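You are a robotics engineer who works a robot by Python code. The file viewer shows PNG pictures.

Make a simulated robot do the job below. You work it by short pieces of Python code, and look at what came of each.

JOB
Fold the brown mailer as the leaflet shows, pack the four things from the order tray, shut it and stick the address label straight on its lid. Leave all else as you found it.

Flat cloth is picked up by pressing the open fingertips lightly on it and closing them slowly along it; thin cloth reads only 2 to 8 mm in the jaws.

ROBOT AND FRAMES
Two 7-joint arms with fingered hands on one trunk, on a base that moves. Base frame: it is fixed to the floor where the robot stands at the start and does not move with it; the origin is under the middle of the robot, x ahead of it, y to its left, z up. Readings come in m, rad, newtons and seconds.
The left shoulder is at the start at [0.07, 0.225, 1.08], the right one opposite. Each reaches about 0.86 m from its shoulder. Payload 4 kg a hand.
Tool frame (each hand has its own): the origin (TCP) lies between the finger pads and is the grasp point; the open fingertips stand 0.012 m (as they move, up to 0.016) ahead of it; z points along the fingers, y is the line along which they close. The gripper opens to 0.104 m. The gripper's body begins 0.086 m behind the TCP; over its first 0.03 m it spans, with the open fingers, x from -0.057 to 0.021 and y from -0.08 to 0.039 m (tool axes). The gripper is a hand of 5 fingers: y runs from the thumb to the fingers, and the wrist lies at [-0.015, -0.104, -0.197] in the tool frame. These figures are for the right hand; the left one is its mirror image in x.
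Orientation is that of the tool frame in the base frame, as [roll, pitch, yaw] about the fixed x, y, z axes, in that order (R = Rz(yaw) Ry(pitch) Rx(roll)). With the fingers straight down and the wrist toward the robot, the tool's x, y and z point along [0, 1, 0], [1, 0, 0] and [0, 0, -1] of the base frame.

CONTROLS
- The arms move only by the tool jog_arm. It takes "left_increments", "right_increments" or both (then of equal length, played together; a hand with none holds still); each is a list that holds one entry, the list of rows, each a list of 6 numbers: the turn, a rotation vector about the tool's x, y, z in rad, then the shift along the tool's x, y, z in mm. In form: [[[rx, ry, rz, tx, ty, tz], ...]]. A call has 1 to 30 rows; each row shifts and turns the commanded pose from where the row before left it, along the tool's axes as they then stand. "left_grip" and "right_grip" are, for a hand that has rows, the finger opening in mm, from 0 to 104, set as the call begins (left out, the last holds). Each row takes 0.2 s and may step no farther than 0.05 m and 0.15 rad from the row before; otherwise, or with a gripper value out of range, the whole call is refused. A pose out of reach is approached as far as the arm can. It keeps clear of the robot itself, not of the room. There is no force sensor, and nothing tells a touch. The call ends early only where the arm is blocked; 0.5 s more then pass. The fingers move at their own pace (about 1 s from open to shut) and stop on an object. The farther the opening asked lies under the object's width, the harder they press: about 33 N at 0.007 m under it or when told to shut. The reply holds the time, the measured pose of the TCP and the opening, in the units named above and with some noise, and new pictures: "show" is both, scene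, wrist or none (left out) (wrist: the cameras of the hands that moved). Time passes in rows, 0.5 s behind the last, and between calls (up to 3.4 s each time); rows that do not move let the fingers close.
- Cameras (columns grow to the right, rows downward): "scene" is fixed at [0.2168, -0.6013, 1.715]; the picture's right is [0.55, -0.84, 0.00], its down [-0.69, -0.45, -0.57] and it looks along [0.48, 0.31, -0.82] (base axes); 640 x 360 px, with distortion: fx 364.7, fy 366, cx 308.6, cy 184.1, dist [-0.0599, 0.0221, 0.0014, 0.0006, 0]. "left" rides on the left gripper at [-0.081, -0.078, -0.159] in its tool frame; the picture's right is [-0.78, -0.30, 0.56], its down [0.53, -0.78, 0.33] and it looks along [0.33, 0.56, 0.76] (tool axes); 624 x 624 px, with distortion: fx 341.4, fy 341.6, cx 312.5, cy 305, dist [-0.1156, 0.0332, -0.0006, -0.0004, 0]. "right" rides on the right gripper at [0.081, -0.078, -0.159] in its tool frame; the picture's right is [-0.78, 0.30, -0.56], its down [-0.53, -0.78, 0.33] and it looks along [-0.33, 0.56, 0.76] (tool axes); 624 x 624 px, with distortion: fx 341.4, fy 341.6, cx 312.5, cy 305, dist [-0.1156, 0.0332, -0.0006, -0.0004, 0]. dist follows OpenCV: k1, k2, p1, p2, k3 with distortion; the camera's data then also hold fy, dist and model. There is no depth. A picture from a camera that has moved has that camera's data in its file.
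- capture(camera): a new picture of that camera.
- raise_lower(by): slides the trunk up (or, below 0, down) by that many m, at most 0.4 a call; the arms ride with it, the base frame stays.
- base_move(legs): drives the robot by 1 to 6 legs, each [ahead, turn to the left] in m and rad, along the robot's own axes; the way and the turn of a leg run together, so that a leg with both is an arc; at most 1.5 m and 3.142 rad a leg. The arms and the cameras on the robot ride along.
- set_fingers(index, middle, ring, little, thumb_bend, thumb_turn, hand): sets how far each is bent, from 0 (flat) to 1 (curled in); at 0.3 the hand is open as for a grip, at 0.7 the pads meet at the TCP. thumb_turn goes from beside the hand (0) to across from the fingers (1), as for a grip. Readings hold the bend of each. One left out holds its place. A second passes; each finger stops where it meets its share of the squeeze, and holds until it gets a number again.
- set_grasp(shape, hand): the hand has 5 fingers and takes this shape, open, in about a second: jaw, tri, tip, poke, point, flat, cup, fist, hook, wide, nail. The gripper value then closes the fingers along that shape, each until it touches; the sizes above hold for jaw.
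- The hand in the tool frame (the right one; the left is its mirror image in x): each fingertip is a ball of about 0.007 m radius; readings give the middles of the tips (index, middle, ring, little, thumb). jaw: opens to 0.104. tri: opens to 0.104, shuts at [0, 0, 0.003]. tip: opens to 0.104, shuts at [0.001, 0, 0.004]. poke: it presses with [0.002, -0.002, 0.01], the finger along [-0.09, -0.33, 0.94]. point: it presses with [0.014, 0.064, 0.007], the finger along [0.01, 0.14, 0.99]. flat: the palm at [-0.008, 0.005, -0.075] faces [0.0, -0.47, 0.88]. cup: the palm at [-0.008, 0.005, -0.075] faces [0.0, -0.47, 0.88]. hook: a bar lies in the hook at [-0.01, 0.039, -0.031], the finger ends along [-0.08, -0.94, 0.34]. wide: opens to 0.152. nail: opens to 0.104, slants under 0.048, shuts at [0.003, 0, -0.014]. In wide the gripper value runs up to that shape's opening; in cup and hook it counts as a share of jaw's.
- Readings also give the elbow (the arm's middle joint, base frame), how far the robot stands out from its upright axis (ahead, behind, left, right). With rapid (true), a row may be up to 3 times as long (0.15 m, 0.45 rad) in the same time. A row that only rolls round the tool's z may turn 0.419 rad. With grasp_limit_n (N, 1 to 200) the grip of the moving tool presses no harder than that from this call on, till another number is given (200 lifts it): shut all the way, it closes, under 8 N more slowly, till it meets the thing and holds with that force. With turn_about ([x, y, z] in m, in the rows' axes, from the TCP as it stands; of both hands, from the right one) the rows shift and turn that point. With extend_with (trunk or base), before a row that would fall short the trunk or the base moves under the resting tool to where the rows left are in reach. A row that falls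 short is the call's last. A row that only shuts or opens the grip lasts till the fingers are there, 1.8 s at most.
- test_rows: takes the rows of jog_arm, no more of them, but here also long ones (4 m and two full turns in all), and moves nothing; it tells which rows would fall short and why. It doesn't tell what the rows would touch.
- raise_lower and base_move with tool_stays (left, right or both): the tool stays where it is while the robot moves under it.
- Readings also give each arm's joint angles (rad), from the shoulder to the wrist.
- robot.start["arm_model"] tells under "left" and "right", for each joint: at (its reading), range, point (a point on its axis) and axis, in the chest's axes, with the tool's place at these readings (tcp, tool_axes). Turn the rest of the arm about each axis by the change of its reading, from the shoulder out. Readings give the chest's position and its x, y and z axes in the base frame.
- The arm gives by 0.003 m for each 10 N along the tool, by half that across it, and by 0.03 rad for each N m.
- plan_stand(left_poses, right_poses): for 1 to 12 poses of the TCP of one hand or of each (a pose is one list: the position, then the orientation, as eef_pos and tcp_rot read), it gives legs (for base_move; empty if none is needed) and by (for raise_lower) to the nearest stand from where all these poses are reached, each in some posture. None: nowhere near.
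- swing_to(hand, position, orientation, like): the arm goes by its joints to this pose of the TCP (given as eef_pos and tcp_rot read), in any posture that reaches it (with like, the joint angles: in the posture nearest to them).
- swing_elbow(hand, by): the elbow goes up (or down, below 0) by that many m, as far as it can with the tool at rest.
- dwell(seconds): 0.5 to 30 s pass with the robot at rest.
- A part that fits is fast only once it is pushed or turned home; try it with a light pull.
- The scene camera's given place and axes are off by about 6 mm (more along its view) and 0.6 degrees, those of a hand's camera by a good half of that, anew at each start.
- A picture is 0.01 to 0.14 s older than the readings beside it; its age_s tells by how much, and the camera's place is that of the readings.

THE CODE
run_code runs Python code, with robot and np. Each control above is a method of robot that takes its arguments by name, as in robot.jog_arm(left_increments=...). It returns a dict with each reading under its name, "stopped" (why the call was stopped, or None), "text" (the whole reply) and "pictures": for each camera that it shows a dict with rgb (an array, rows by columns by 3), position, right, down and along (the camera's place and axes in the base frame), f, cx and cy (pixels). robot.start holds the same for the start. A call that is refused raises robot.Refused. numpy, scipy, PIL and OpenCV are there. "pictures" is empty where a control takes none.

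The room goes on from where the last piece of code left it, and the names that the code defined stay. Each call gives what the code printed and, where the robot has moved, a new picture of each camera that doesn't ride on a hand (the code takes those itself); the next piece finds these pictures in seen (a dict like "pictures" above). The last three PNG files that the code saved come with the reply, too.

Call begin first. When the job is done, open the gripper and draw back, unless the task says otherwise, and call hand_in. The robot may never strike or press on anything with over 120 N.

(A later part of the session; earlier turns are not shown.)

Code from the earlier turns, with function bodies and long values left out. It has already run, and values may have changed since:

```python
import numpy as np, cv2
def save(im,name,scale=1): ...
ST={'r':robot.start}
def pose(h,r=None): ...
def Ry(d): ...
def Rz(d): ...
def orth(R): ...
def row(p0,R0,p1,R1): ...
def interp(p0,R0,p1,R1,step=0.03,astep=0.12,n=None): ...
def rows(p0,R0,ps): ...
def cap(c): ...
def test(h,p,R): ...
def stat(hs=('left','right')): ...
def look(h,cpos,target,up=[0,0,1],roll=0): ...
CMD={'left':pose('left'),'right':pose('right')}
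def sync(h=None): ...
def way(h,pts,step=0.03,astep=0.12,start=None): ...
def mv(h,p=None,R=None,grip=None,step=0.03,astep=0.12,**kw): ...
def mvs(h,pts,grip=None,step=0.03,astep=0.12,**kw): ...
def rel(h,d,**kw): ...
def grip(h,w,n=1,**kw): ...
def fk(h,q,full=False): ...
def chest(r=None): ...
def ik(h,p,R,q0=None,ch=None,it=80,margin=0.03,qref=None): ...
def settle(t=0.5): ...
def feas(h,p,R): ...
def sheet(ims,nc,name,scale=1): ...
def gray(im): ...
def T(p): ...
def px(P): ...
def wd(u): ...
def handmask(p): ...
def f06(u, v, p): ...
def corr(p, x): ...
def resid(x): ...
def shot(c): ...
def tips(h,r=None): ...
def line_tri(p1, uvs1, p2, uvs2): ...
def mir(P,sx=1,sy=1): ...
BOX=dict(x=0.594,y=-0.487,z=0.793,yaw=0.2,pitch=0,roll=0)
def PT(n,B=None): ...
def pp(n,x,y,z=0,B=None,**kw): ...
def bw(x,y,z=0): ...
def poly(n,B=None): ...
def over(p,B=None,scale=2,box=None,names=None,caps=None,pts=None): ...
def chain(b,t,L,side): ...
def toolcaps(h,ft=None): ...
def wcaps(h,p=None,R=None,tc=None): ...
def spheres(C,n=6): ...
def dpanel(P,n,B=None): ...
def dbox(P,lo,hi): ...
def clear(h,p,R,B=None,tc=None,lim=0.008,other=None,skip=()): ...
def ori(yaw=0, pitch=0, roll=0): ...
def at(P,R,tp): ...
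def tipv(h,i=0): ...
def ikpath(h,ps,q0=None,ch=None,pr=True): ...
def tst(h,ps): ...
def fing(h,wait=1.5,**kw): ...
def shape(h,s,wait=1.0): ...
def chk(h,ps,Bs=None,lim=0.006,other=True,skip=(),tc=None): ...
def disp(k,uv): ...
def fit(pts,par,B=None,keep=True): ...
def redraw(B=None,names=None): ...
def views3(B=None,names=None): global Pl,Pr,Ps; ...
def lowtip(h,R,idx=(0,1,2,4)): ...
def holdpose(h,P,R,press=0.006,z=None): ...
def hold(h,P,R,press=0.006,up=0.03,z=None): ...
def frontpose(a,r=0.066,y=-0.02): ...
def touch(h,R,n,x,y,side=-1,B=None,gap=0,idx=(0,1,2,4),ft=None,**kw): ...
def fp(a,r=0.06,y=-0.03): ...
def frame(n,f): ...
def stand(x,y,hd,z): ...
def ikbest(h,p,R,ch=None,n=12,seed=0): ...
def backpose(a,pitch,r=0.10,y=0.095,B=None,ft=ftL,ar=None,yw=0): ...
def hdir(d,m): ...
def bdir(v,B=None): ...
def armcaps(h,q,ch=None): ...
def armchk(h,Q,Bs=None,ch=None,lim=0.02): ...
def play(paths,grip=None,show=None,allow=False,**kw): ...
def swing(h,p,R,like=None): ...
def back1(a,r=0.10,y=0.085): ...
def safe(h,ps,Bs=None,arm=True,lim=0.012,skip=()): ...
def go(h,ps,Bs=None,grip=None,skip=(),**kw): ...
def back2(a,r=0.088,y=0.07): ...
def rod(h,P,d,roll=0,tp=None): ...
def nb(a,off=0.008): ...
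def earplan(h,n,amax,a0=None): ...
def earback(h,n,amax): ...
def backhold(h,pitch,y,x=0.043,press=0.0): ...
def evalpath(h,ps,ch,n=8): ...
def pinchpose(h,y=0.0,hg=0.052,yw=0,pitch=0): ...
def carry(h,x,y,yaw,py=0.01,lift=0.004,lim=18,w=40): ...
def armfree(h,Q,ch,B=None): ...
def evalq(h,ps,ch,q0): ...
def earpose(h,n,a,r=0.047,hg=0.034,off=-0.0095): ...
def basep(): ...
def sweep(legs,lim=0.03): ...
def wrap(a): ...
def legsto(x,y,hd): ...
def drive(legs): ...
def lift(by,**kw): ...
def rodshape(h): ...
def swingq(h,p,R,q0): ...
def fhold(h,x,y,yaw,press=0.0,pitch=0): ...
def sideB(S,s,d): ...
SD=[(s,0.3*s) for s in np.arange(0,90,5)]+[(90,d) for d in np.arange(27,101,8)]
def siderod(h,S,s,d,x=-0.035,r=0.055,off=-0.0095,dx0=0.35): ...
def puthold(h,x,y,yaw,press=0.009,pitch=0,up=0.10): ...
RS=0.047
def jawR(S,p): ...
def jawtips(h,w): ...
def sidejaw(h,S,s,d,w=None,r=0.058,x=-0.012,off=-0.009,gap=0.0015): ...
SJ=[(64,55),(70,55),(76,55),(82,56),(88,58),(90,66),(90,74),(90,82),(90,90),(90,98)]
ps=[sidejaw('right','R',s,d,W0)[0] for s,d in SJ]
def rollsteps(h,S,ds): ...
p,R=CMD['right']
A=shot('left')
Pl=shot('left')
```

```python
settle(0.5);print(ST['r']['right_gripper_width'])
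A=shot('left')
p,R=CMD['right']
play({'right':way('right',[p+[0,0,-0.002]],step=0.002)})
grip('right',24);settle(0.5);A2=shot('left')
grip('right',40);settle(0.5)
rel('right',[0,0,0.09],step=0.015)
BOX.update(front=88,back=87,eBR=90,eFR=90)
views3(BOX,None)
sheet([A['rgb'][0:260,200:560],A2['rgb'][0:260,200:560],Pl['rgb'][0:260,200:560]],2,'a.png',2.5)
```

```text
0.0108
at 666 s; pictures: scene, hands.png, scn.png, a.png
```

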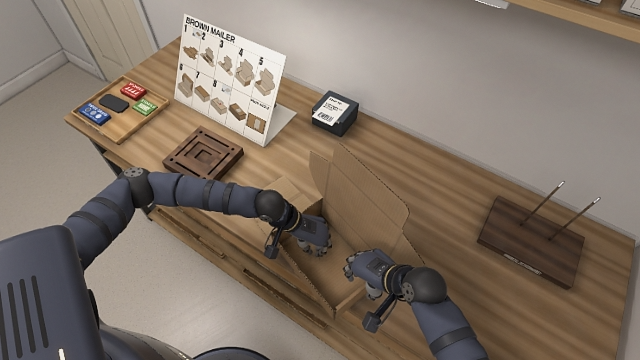

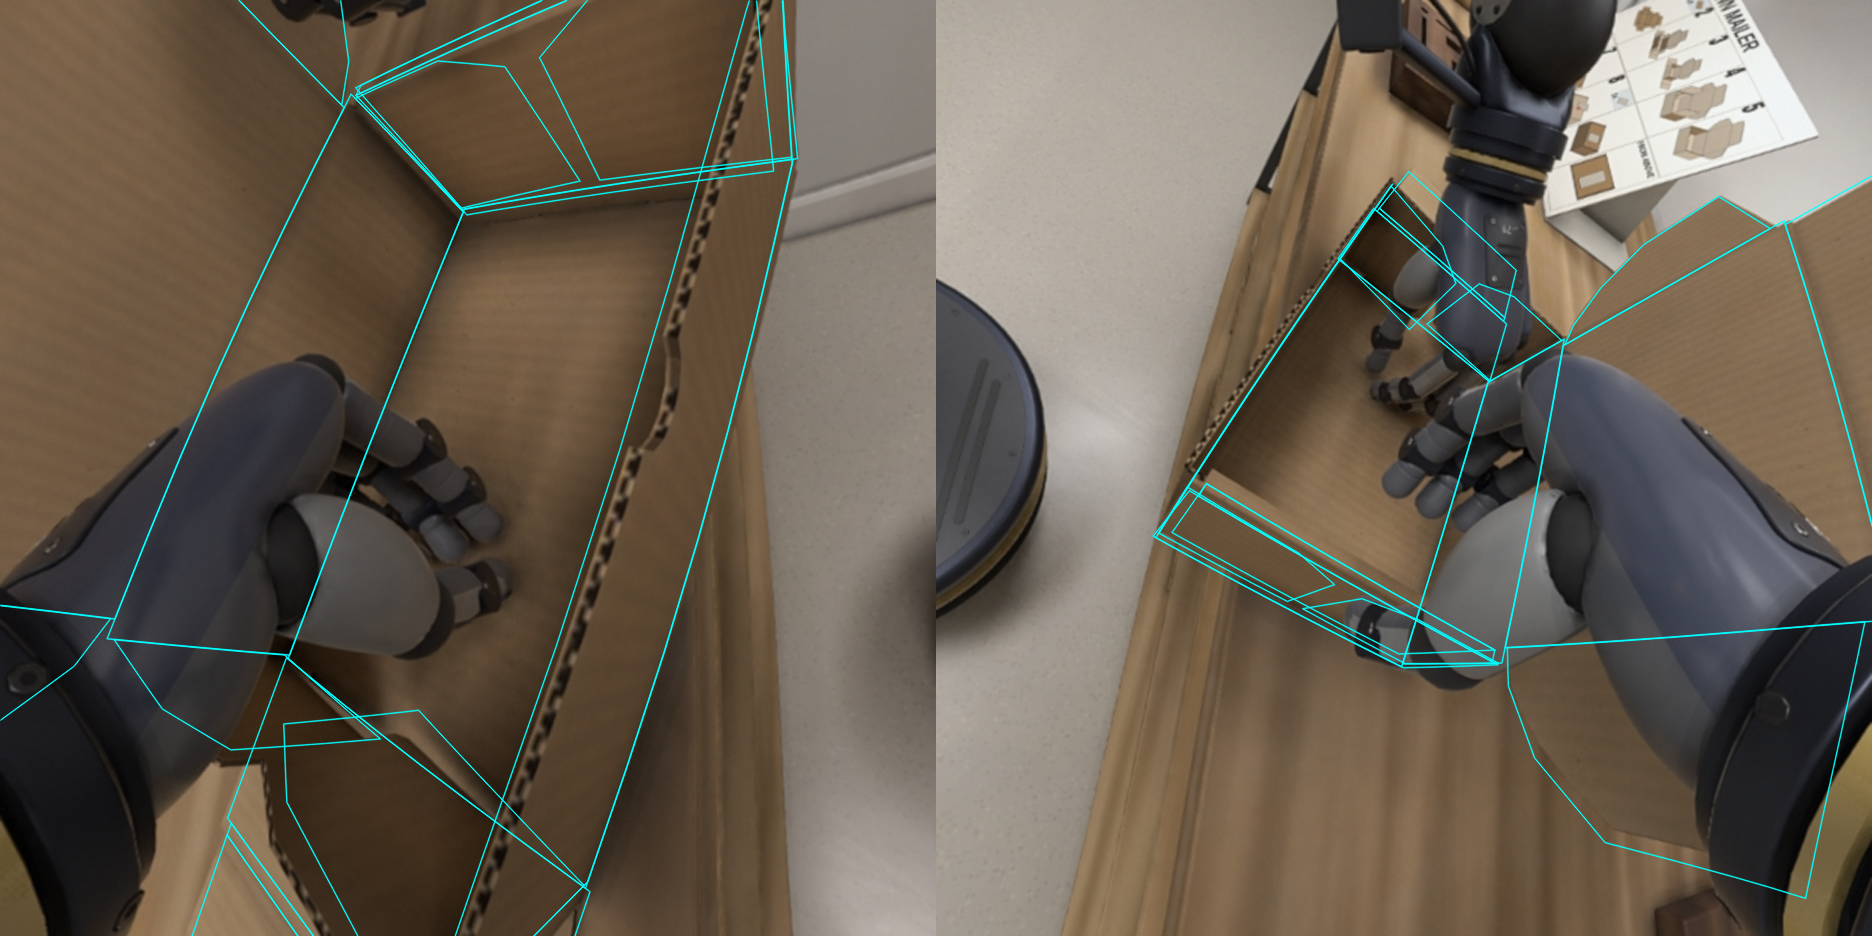

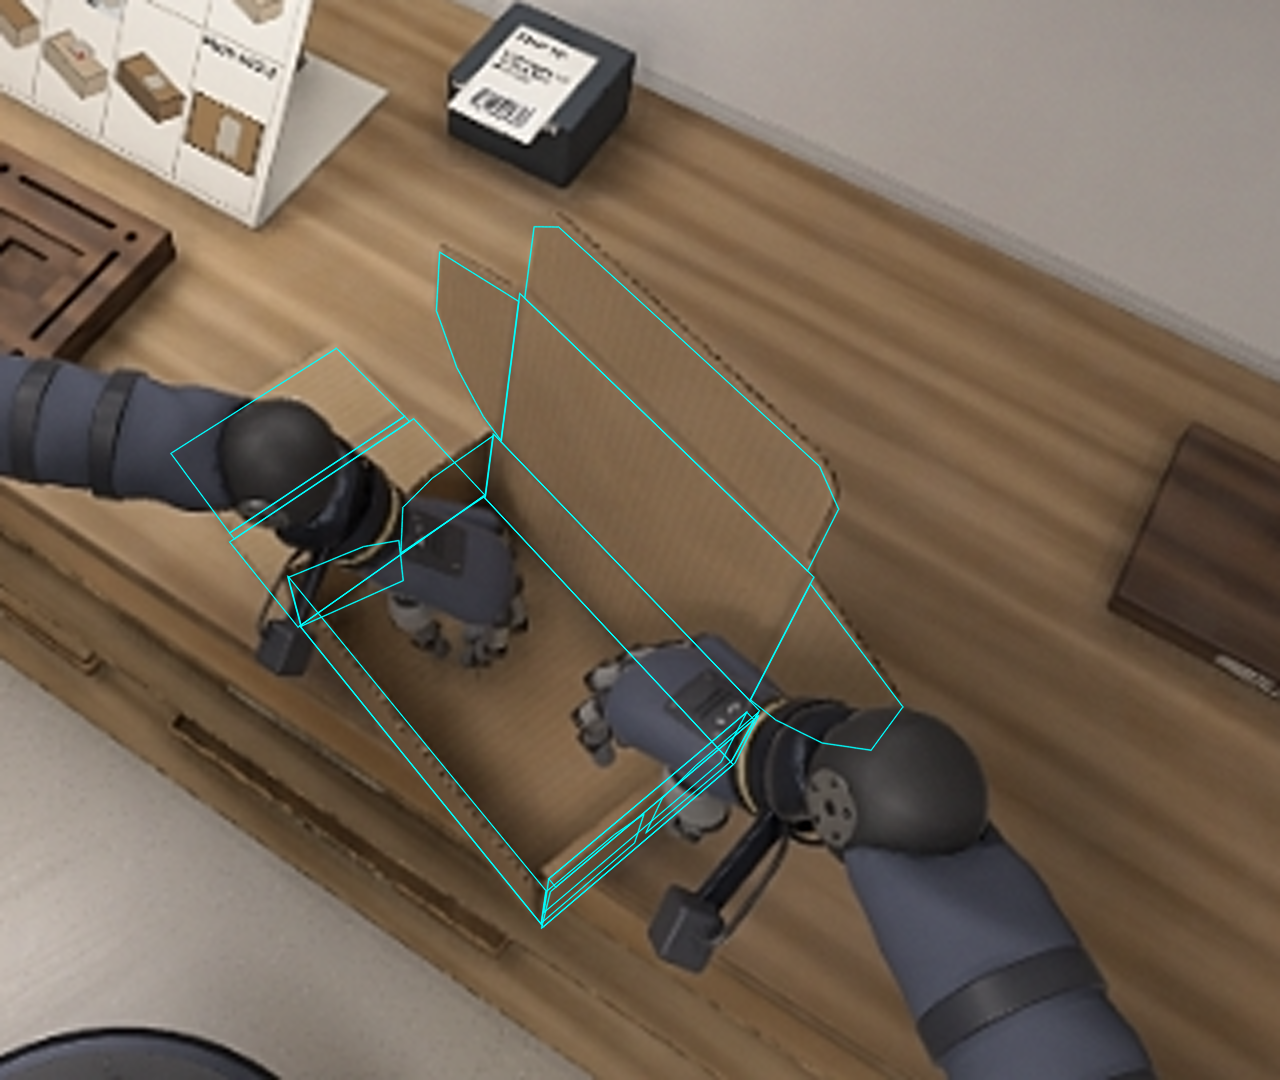

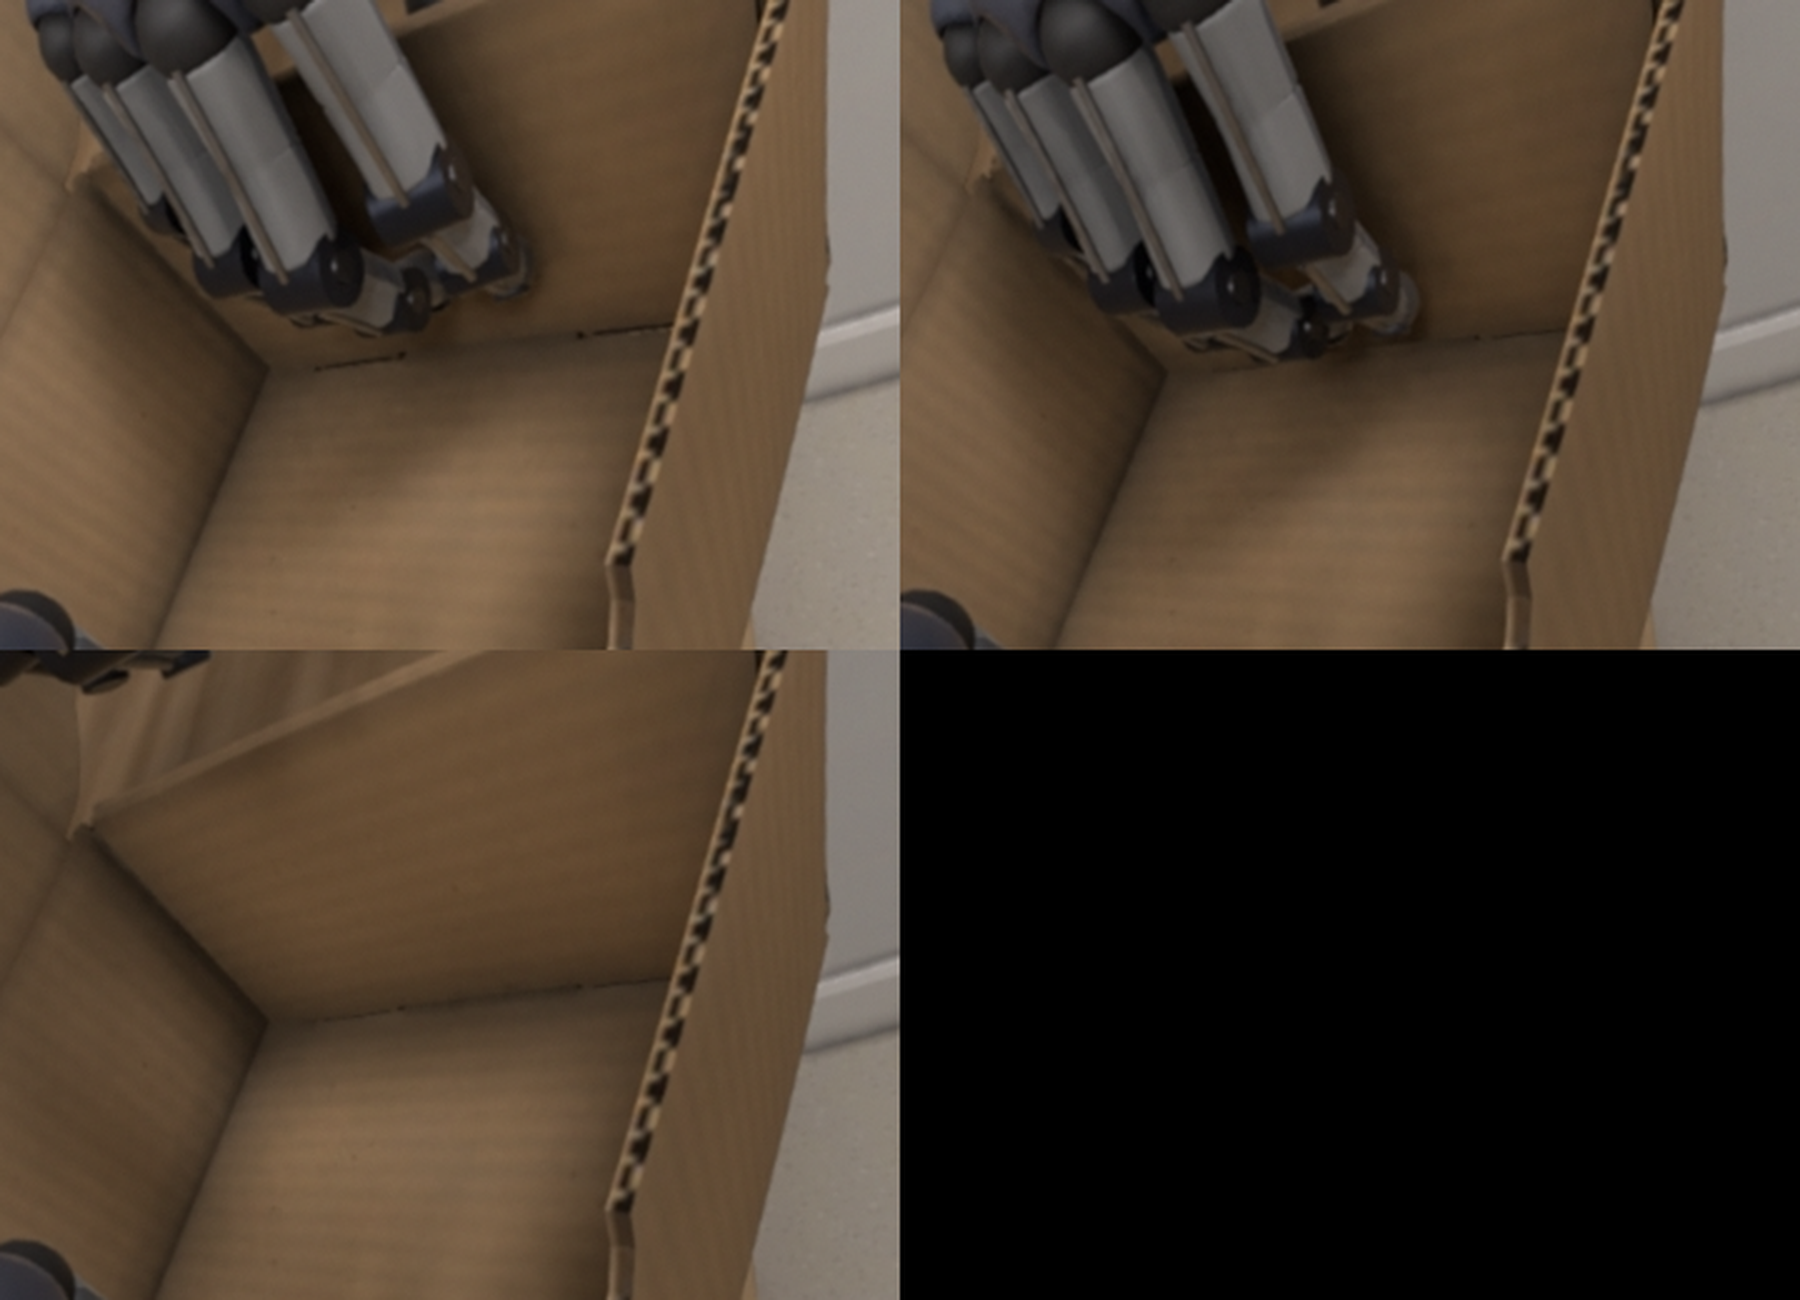

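```python
BOX.update(front=86.5,back=86,x=BOX['x']+0.001,y=BOX['y']+0.003)
p,R=CMD['left'];go('left',way('left',[p+[0,0,0.015],p+[0,0,0.125]],step=0.02))
Rn=jawR('L',0)
Pn=bw(-0.03,0.1155,0.05)
go('left',way('left',[(Pn+[0,0,0.07],Rn)]),grip=44)
grip('right',6,grasp_limit_n=200)
puthold('right',0.0,-0.045,45,up=0.11)
ps=way('left',[Pn],step=0.015)
go('left',ps)
# index tip centre lies 0.029 inward of the TCP
ytip=0.1255+0.045*np.tan(np.radians(17))-0.009
ps=way('left',[bw(-0.03,ytip+0.029,0.05)],step=0.006)
go('left',ps);A=shot('right')
go('left',way('left',[Pn+bdir([0,0.004,0])],step=0.008));go('left',way('left',[Pn+[0,0,0.07]],step=0.015))
BOX['eFL']=90
views3(BOX,None);save(A['rgb'],'a.png',1)
```

```text
left near: {'floor': ('f02', 6, 0), 'table': ('f02', 8, 0)}
left every row is in reach
left near: {}
left every row is in reach
right near: {'floor': ('t2', -8, 16), 'table': ('f12', -7, 16)}
right right hand would fall short: row 7 (row 7: joint 6, 7 at its end (1 is at the shoulder); short by 0.006 m and 0.052 rad; another posture of the arm reaches the last pose; with extend_with the robot looks for a place from which the rows are in reach)
Traceback (most recent call last):
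  File "code111", line 7, in <module>
    puthold('right',0.0,-0.045,45,up=0.11)
    ~~~~~~~^^^^^^^^^^^^^^^^^^^^^^^^^^^^^^^
  File "code102", line 4, in puthold
    go(h,ps)
    ~~^^^^^^
  File "code65", line 16, in go
    safe(h,ps,Bs,skip=skip);return play({h:ps},grip=None if grip is None else {h:grip},**kw)
    ~~~~^^^^^^^^^^^^^^^^^^^
  File "code65", line 13, in safe
    if bad or not ok: raise RuntimeError('not safe %s'%bad)
                      ^^^^^^^^^^^^^^^^^^^^^^^^^^^^^^^^^^^^^
RuntimeError: not safe []
at 672 s; pictures: scene
```

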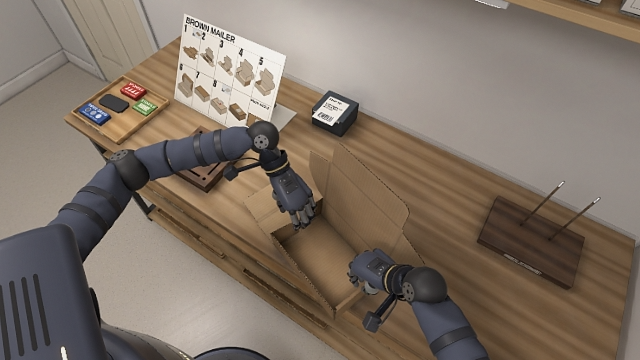

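```python
puthold('right',-0.005,-0.04,85,up=0.11)
ps=way('left',[Pn],step=0.015)
go('left',ps)
ytip=0.1255+0.045*np.tan(np.radians(17))-0.009
ps=way('left',[bw(-0.03,ytip+0.029,0.05)],step=0.006)
go('left',ps);A=shot('right')
go('left',way('left',[Pn+bdir([0,0.004,0])],step=0.008));go('left',way('left',[Pn+[0,0,0.07]],step=0.015))
BOX['eFL']=90
views3(BOX,None);save(A['rgb'],'a.png',1)
```

```text
right near: {'floor': ('t2', -8, 12), 'table': ('f12', -7, 12)}
right every row is in reach
right at [ 0.5304 -0.4801  0.805 ] err mm [0.  2.6 8.9] deg [ 0.  -0.5  0.1] w 0.0067
left near: {}
left every row is in reach
left near: {'eFL': ('f11', -10, 6), 'eBL': ('f32', -8, 7)}
left every row is in reach
left near: {'eFL': ('f11', -9, 0), 'eBL': ('f32', -3, 0)}
left every row is in reach
left near: {'eFL': ('f12', 12, 0)}
left every row is in reach
at 682 s; pictures: scene, hands.png, scn.png, a.png
```

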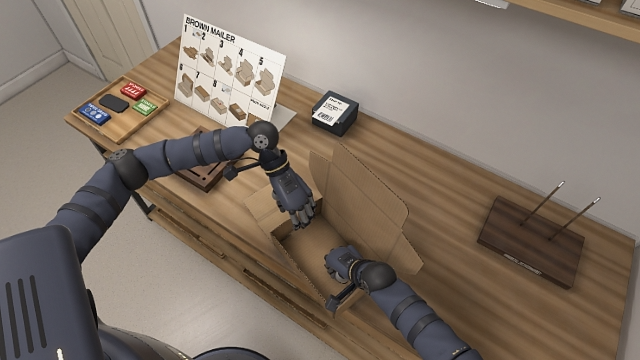

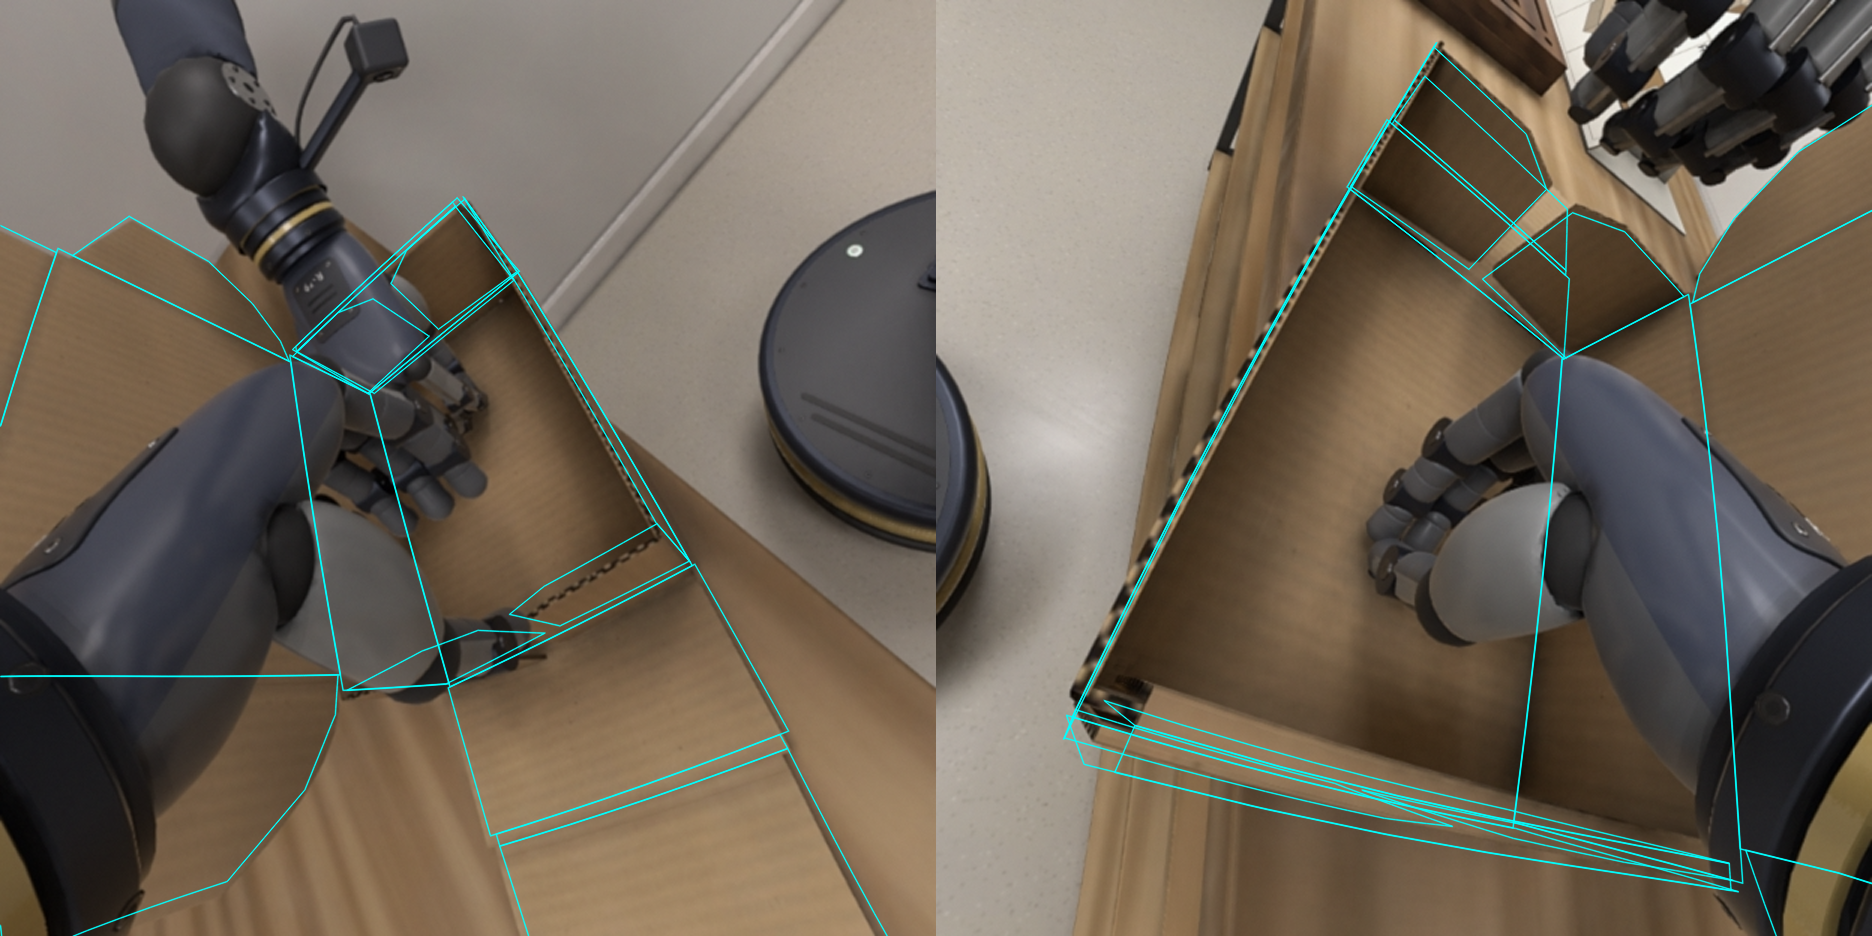

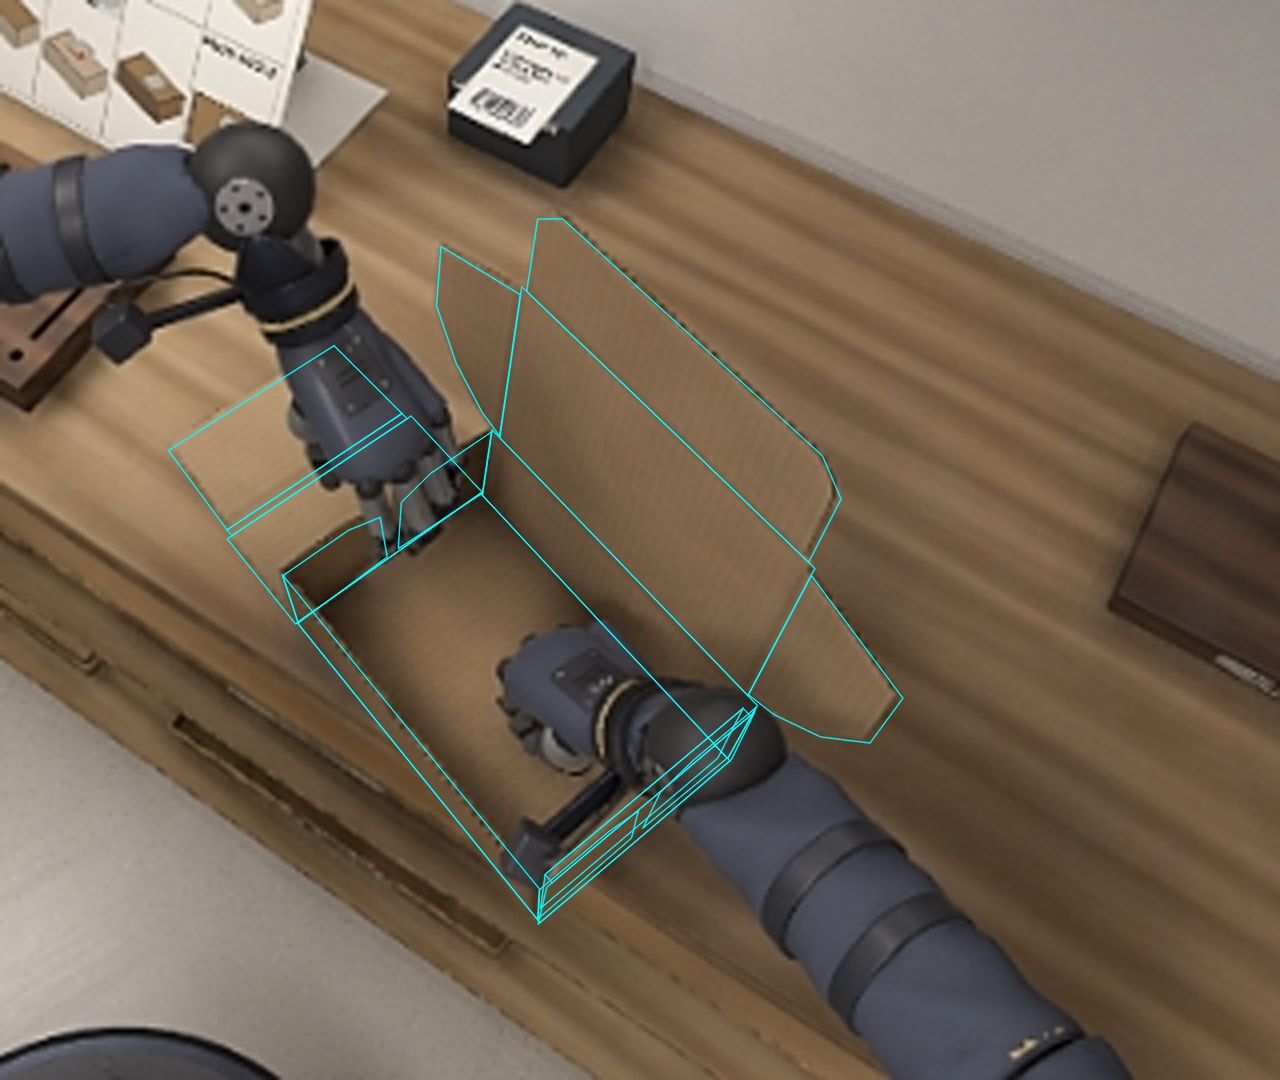

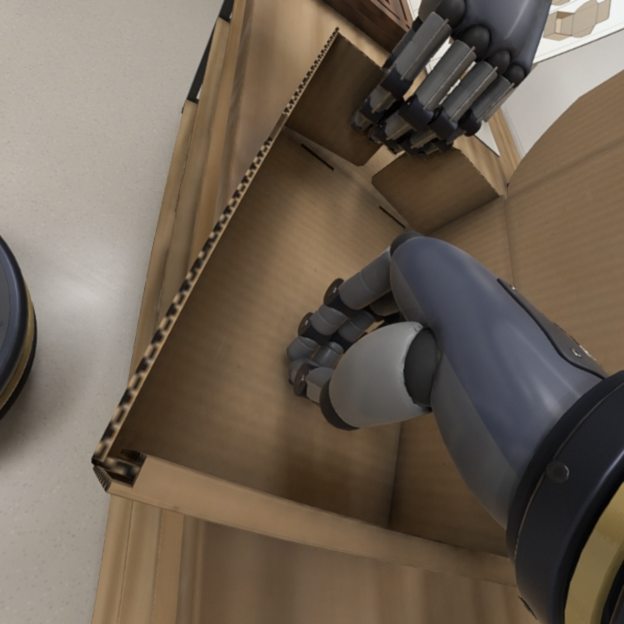

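```python
BOX.update(eFL=86,eBL=86);stat()
B0=dict(BOX)
QL0=[0.8,1.23,-2.31,1.23,0.97,1.52,0.14]
def leftplan():
    a=[siderod('left','L',s,d,r=RS) for s,d in SD[::3]]
    b=[sidejaw('left','L',s,d,0.076)[0] for s,d in SJ[::3]]+[sidejaw('left','L',90,d)[0] for d in(120,150,180)]
    return a,b
for by in (-0.40,-0.45,-0.5):
    BOX.update(x=0.554,y=by,yaw=18)
    a,b=leftplan();c=[fhold('right',-0.005,-0.04,85)]
    for st in [(0.0516,-0.363,6),(0.0516,-0.363,-6),(0.0516,-0.363,-18),(0.05,by-0.07,-6)]:
        ch=stand(*st,1.14)
        o=[evalq('left',a,ch,QL0),evalq('left',b,ch,[1.1,1.5,-1.6,2,0,0.5,1.2]),evalq('right',c,ch,ST['r']['right_joint angles'])]
        print(by,st,[v and tuple(np.round(v[:4],2).tolist()) for v in o])
BOX.update(B0)
```

```text
left [ 0.5612 -0.3192  0.9145] [-3.14  -0.006 -0.32 ] w 0.0427 q [ 1.309  0.344 -1.272  1.368  1.833 -1.377 -1.042] elb [0.3926, -0.0027, 1.0711]
right [ 0.532  -0.4788  0.8037] [3.135 0.008 2.737] w 0.0054 q [ 1.438  1.028 -1.89   1.963 -1.737  0.552  3.014] elb [0.3524, -0.8288, 1.1145]
t 681.6 base [0.0516, -0.3627, 0.104] chest [0.0499, -0.3584, 1.147]
-0.4 (0.0516, -0.363, 6) [(0.03, 0.33, 0.49, 0.09), (0.03, 0.39, 0.42, 0.06), (0.81, 0.48, 0.48, 0.05)]
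-0.4 (0.0516, -0.363, -6) [(0.03, 0.3, 0.48, 0.09), (0.03, 0.35, 0.38, 0.06), (0.86, 0.52, 0.52, 0.05)]
-0.4 (0.0516, -0.363, -18) [(0.03, 0.26, 0.48, 0.09), (0.03, 0.32, 0.36, 0.06), (0.53, 0.57, 0.57, 0.05)]
-0.4 (0.05, -0.47000000000000003, -6) [(0.22, 0.34, 0.54, 0.09), (0.4, 0.37, 0.43, 0.06), (0.61, 0.54, 0.54, 0.05)]
-0.45 (0.0516, -0.363, 6) [(0.11, 0.32, 0.48, 0.09), (0.03, 0.39, 0.42, 0.06), (0.82, 0.48, 0.48, 0.05)]
-0.45 (0.0516, -0.363, -6) [(0.03, 0.28, 0.46, 0.09), (0.03, 0.35, 0.37, 0.06), (0.86, 0.52, 0.52, 0.05)]
-0.45 (0.0516, -0.363, -18) [(0.05, 0.25, 0.46, 0.09), (0.25, 0.31, 0.34, 0.06), (0.62, 0.57, 0.57, 0.05)]
-0.45 (0.05, -0.52, -6) [(0.22, 0.34, 0.54, 0.09), (0.4, 0.37, 0.43, 0.06), (0.61, 0.54, 0.54, 0.05)]
-0.5 (0.0516, -0.363, 6) [(0.05, 0.32, 0.46, 0.09), (0.05, 0.39, 0.43, 0.06), (0.83, 0.48, 0.48, 0.05)]
-0.5 (0.0516, -0.363, -6) [None, (0.38, 0.35, 0.39, 0.06), (0.86, 0.52, 0.52, 0.05)]
-0.5 (0.0516, -0.363, -18) [None, (0.25, 0.31, 0.34, 0.06), (0.7, 0.57, 0.57, 0.05)]
-0.5 (0.05, -0.5700000000000001, -6) [(0.22, 0.34, 0.54, 0.09), (0.4, 0.37, 0.43, 0.06), (0.61, 0.54, 0.54, 0.05)]
at 682 s; pictures: none, as the robot has not moved
```

```python
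p,R=CMD['left'];go('left',way('left',[p+[-0.02,0.04,0.05],np.array([0.40,-0.12,0.99])]))
def wallpose(S,B=None,x=-0.01,hg=0.045):
    global BOX
    sg=1 if S=='L' else -1;Bk=BOX
    if B is not None: BOX=B
    try: return bw(x,sg*0.1235,hg),jawR(S,0)
    finally: BOX=Bk
def carry2(h,S,x,y,yaw,lift=0.004,lim=25,w=44,up=0.08):
    P,R=wallpose(S);B0=dict(BOX);B1=dict(BOX,x=x,y=y,yaw=yaw)
    n=int(max(np.hypot(x-B0['x'],y-B0['y'])/0.012,abs(yaw-B0['yaw'])/2.5))+1
    ps=[(P+[0,0,lift],R)]
    for k in range(1,n+1):
        p,R_=wallpose(S,dict(B0,**{c:B0[c]+(B1[c]-B0[c])*k/n for c in('x','y','yaw')}));ps.append((p+[0,0,lift],R_))
    ps+=[(ps[-1][0]-[0,0,lift],ps[-1][1])]
    go(h,way(h,[(P+[0,0,up],R)]),grip=w)
    pre=way(h,[(P,R)],step=0.015)
    assert tst(h,pre+ps)
    play({h:pre})
    grip(h,0,grasp_limit_n=lim);settle(1.0);print('w',ST['r'][h+'_gripper_width'])
    play({h:ps});BOX.update(x=x,y=y,yaw=yaw)
    grip(h,w);settle(0.5)
    rel(h,[0,0,up],step=0.015)
p,R=CMD['right'];go('right',way('right',[(p+[0,0,0.015],R),(p+bdir([0,-0.01,0.11]),jawR('R',0))],step=0.015))
carry2('right','R',0.556,-0.42,17)
views3(BOX,None);stat()
```

```text
left near: {}
left every row is in reach
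right near: {'floor': ('f02', 0, 0), 'table': ('f02', 2, 0)}
right every row is in reach
right near: {}
right every row is in reach
right every row is in reach
w 0.0053
left [ 0.4017 -0.1198  0.9894] [-3.139 -0.006 -0.317] w 0.0427 q [ 1.251  1.117 -1.072  2.054  2.107 -1.497 -1.044] elb [0.2209, 0.1768, 1.1105]
right [ 0.5822 -0.5397  0.9168] [-3.139  0.002 -2.847] w 0.0437 q [ 1.548  0.963 -1.649  1.538 -0.956  1.264  1.82 ] elb [0.3735, -0.8153, 1.1446]
t 700.2 base [0.0516, -0.3627, 0.104] chest [0.0499, -0.3571, 1.1525]
at 700 s; pictures: scene, hands.png, scn.png
```

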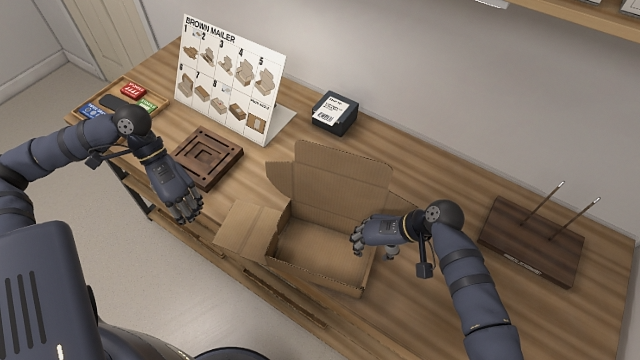

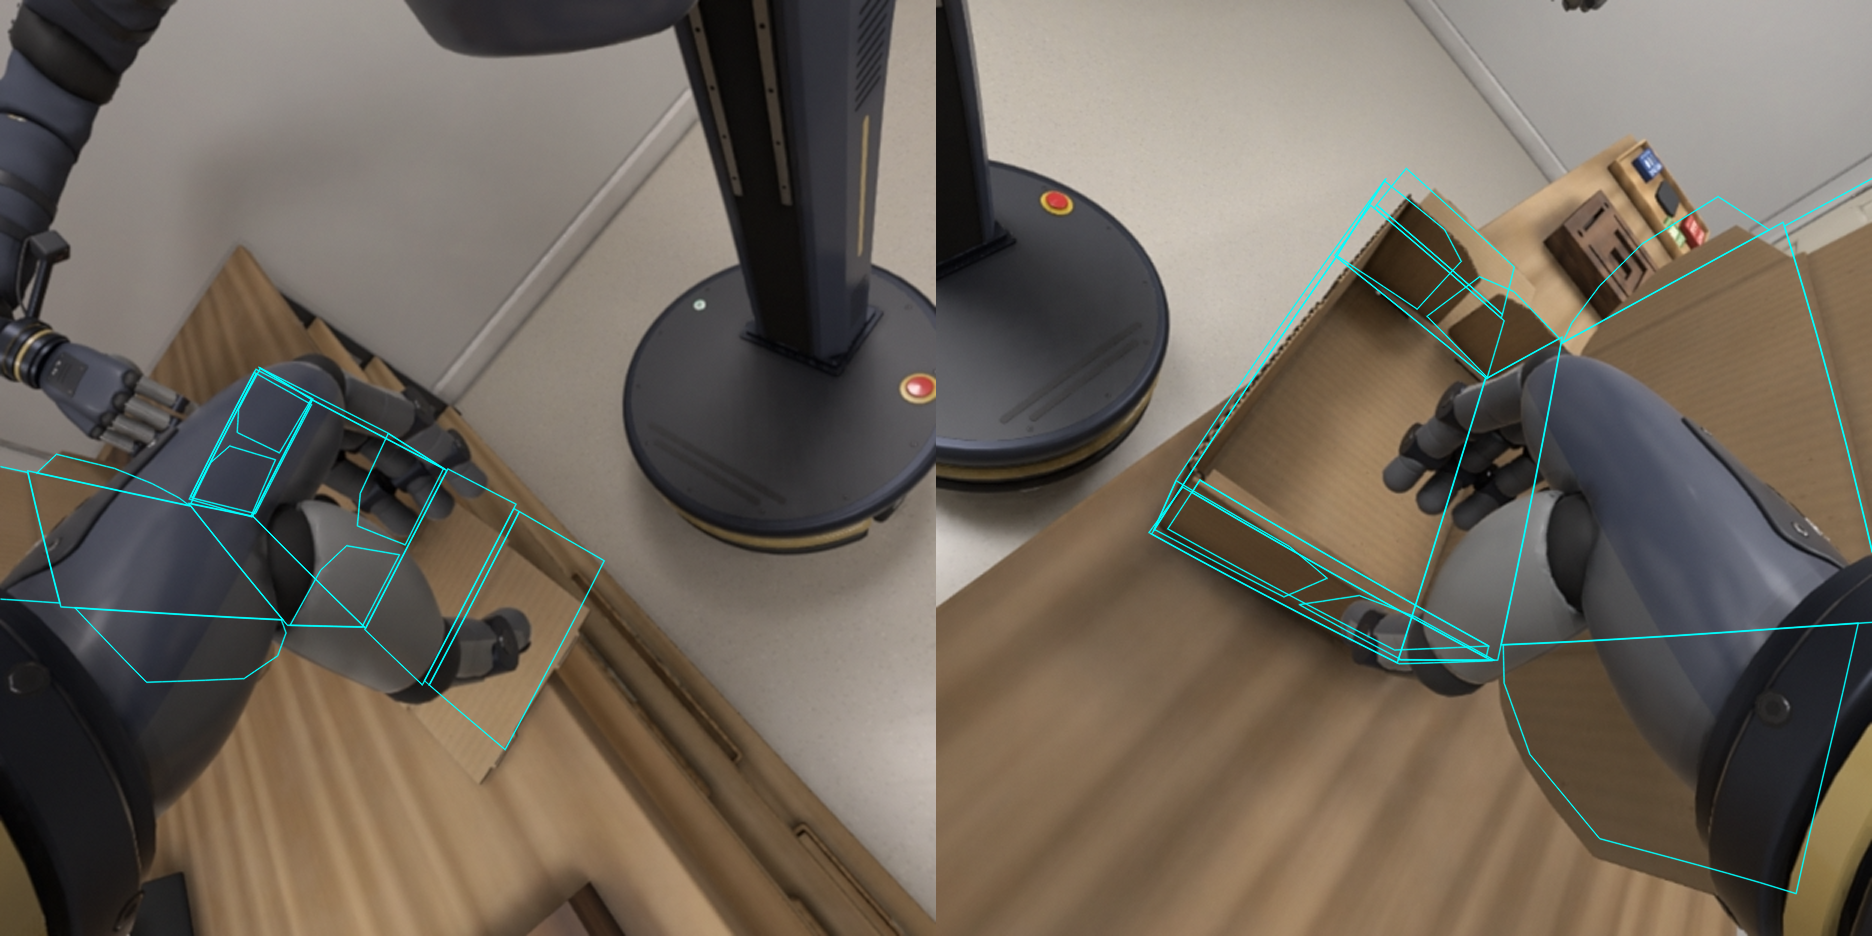

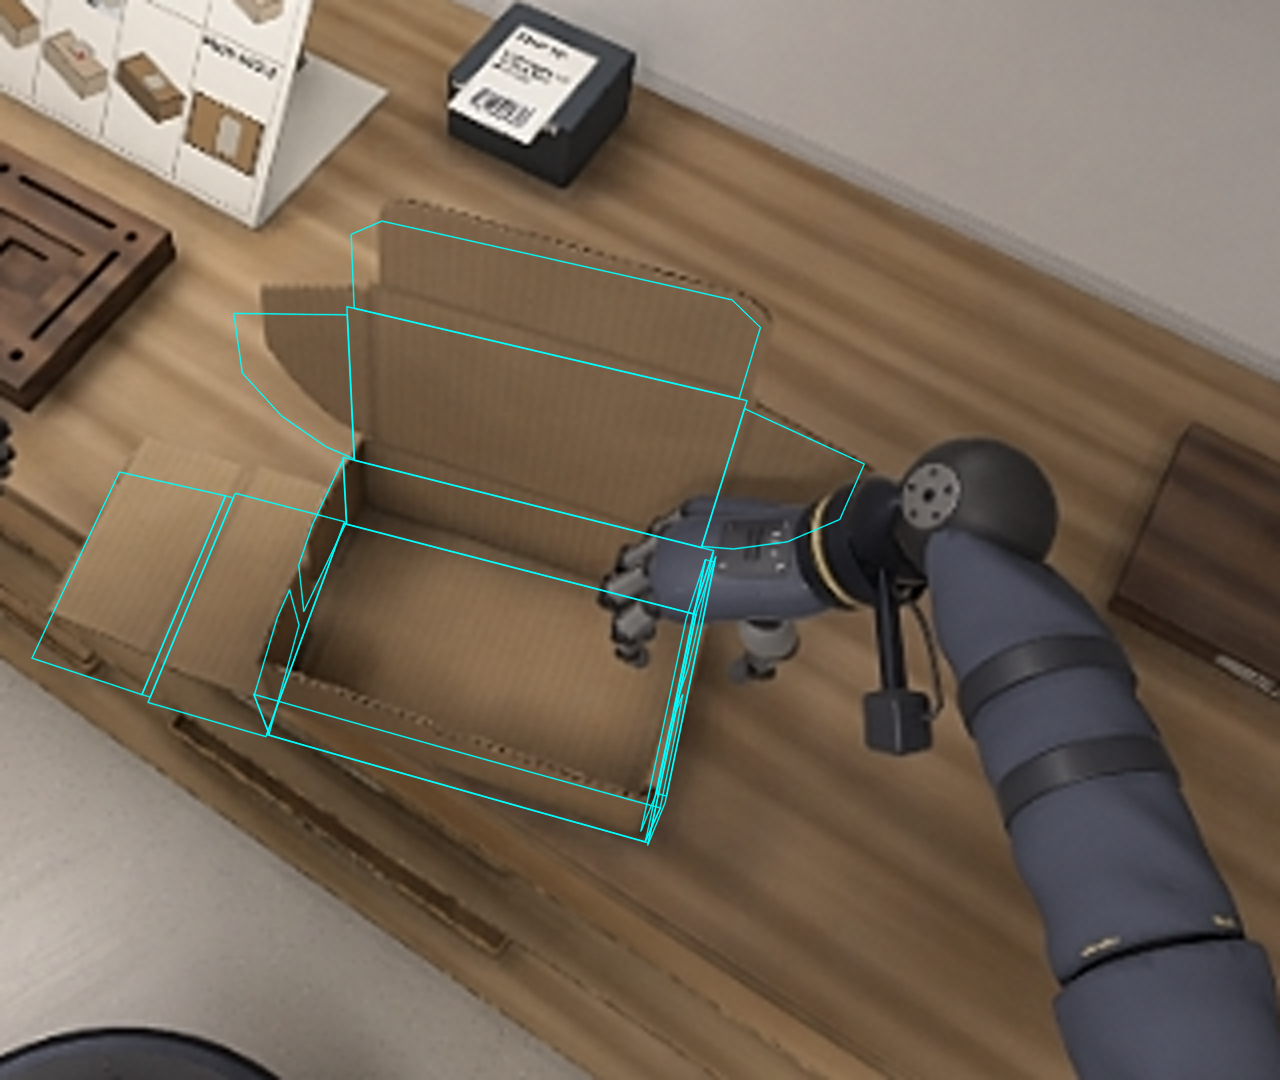

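```python
fit([('h',(483,783),'iL',(0.079,0.299)),('h',(591,604),'iL',(-0.079,0.299)),('h',(1410,197),'front',(-0.1645,0.1255)),('h',(1183,478),'front',(-0.1645,-0.1255)),('h',(1733,227),'wL',(0.291,0.191)),('s',(146,438),'iL',(0.079,0.299)),('s',(51,617),'iL',(-0.079,0.299)),('s',(262,286),'wL',(0.291,0.191)),('s',(655,797),'front',(-0.1645,-0.1255)),('s',(645,838),'floor',(-0.0815,-0.1275))],['x','y','yaw','front','back'],BOX,True)
print(bw(-0.079,0.299),bw(-0.035,0.264),bw(-0.055,0.264))
a,b=leftplan();print(chk('left',a,lim=0.03,other=False,skip=('iL',)))
```

```text
{'x': 0.5687, 'y': -0.4194, 'yaw': 13.1, 'front': 85.8, 'back': 86.6} res [6.7 4.5 0.5 3.3 2.7 1.1 0.9 0.4 1.  0.7]
[ 0.424  -0.1461  0.793 ] [ 0.4748 -0.1702  0.793 ] [ 0.4553 -0.1747  0.793 ]
left near: {'table': ('f32', -27, 1), 'eFL': ('f01', 8, 9), 'eBL': ('f22', 12, 9)}
{'table': ('f32', -27, 1), 'eFL': ('f01', 8, 9), 'eBL': ('f22', 12, 9)}
at 700 s; pictures: none, as the robot has not moved
```

```python
carry2('right','R',0.552,-0.42,20)
views3(BOX,None)
```

```text
right near: {}
right every row is in reach
right every row is in reach
w 0.0033
at 711 s; pictures: scene, hands.png, scn.png
```

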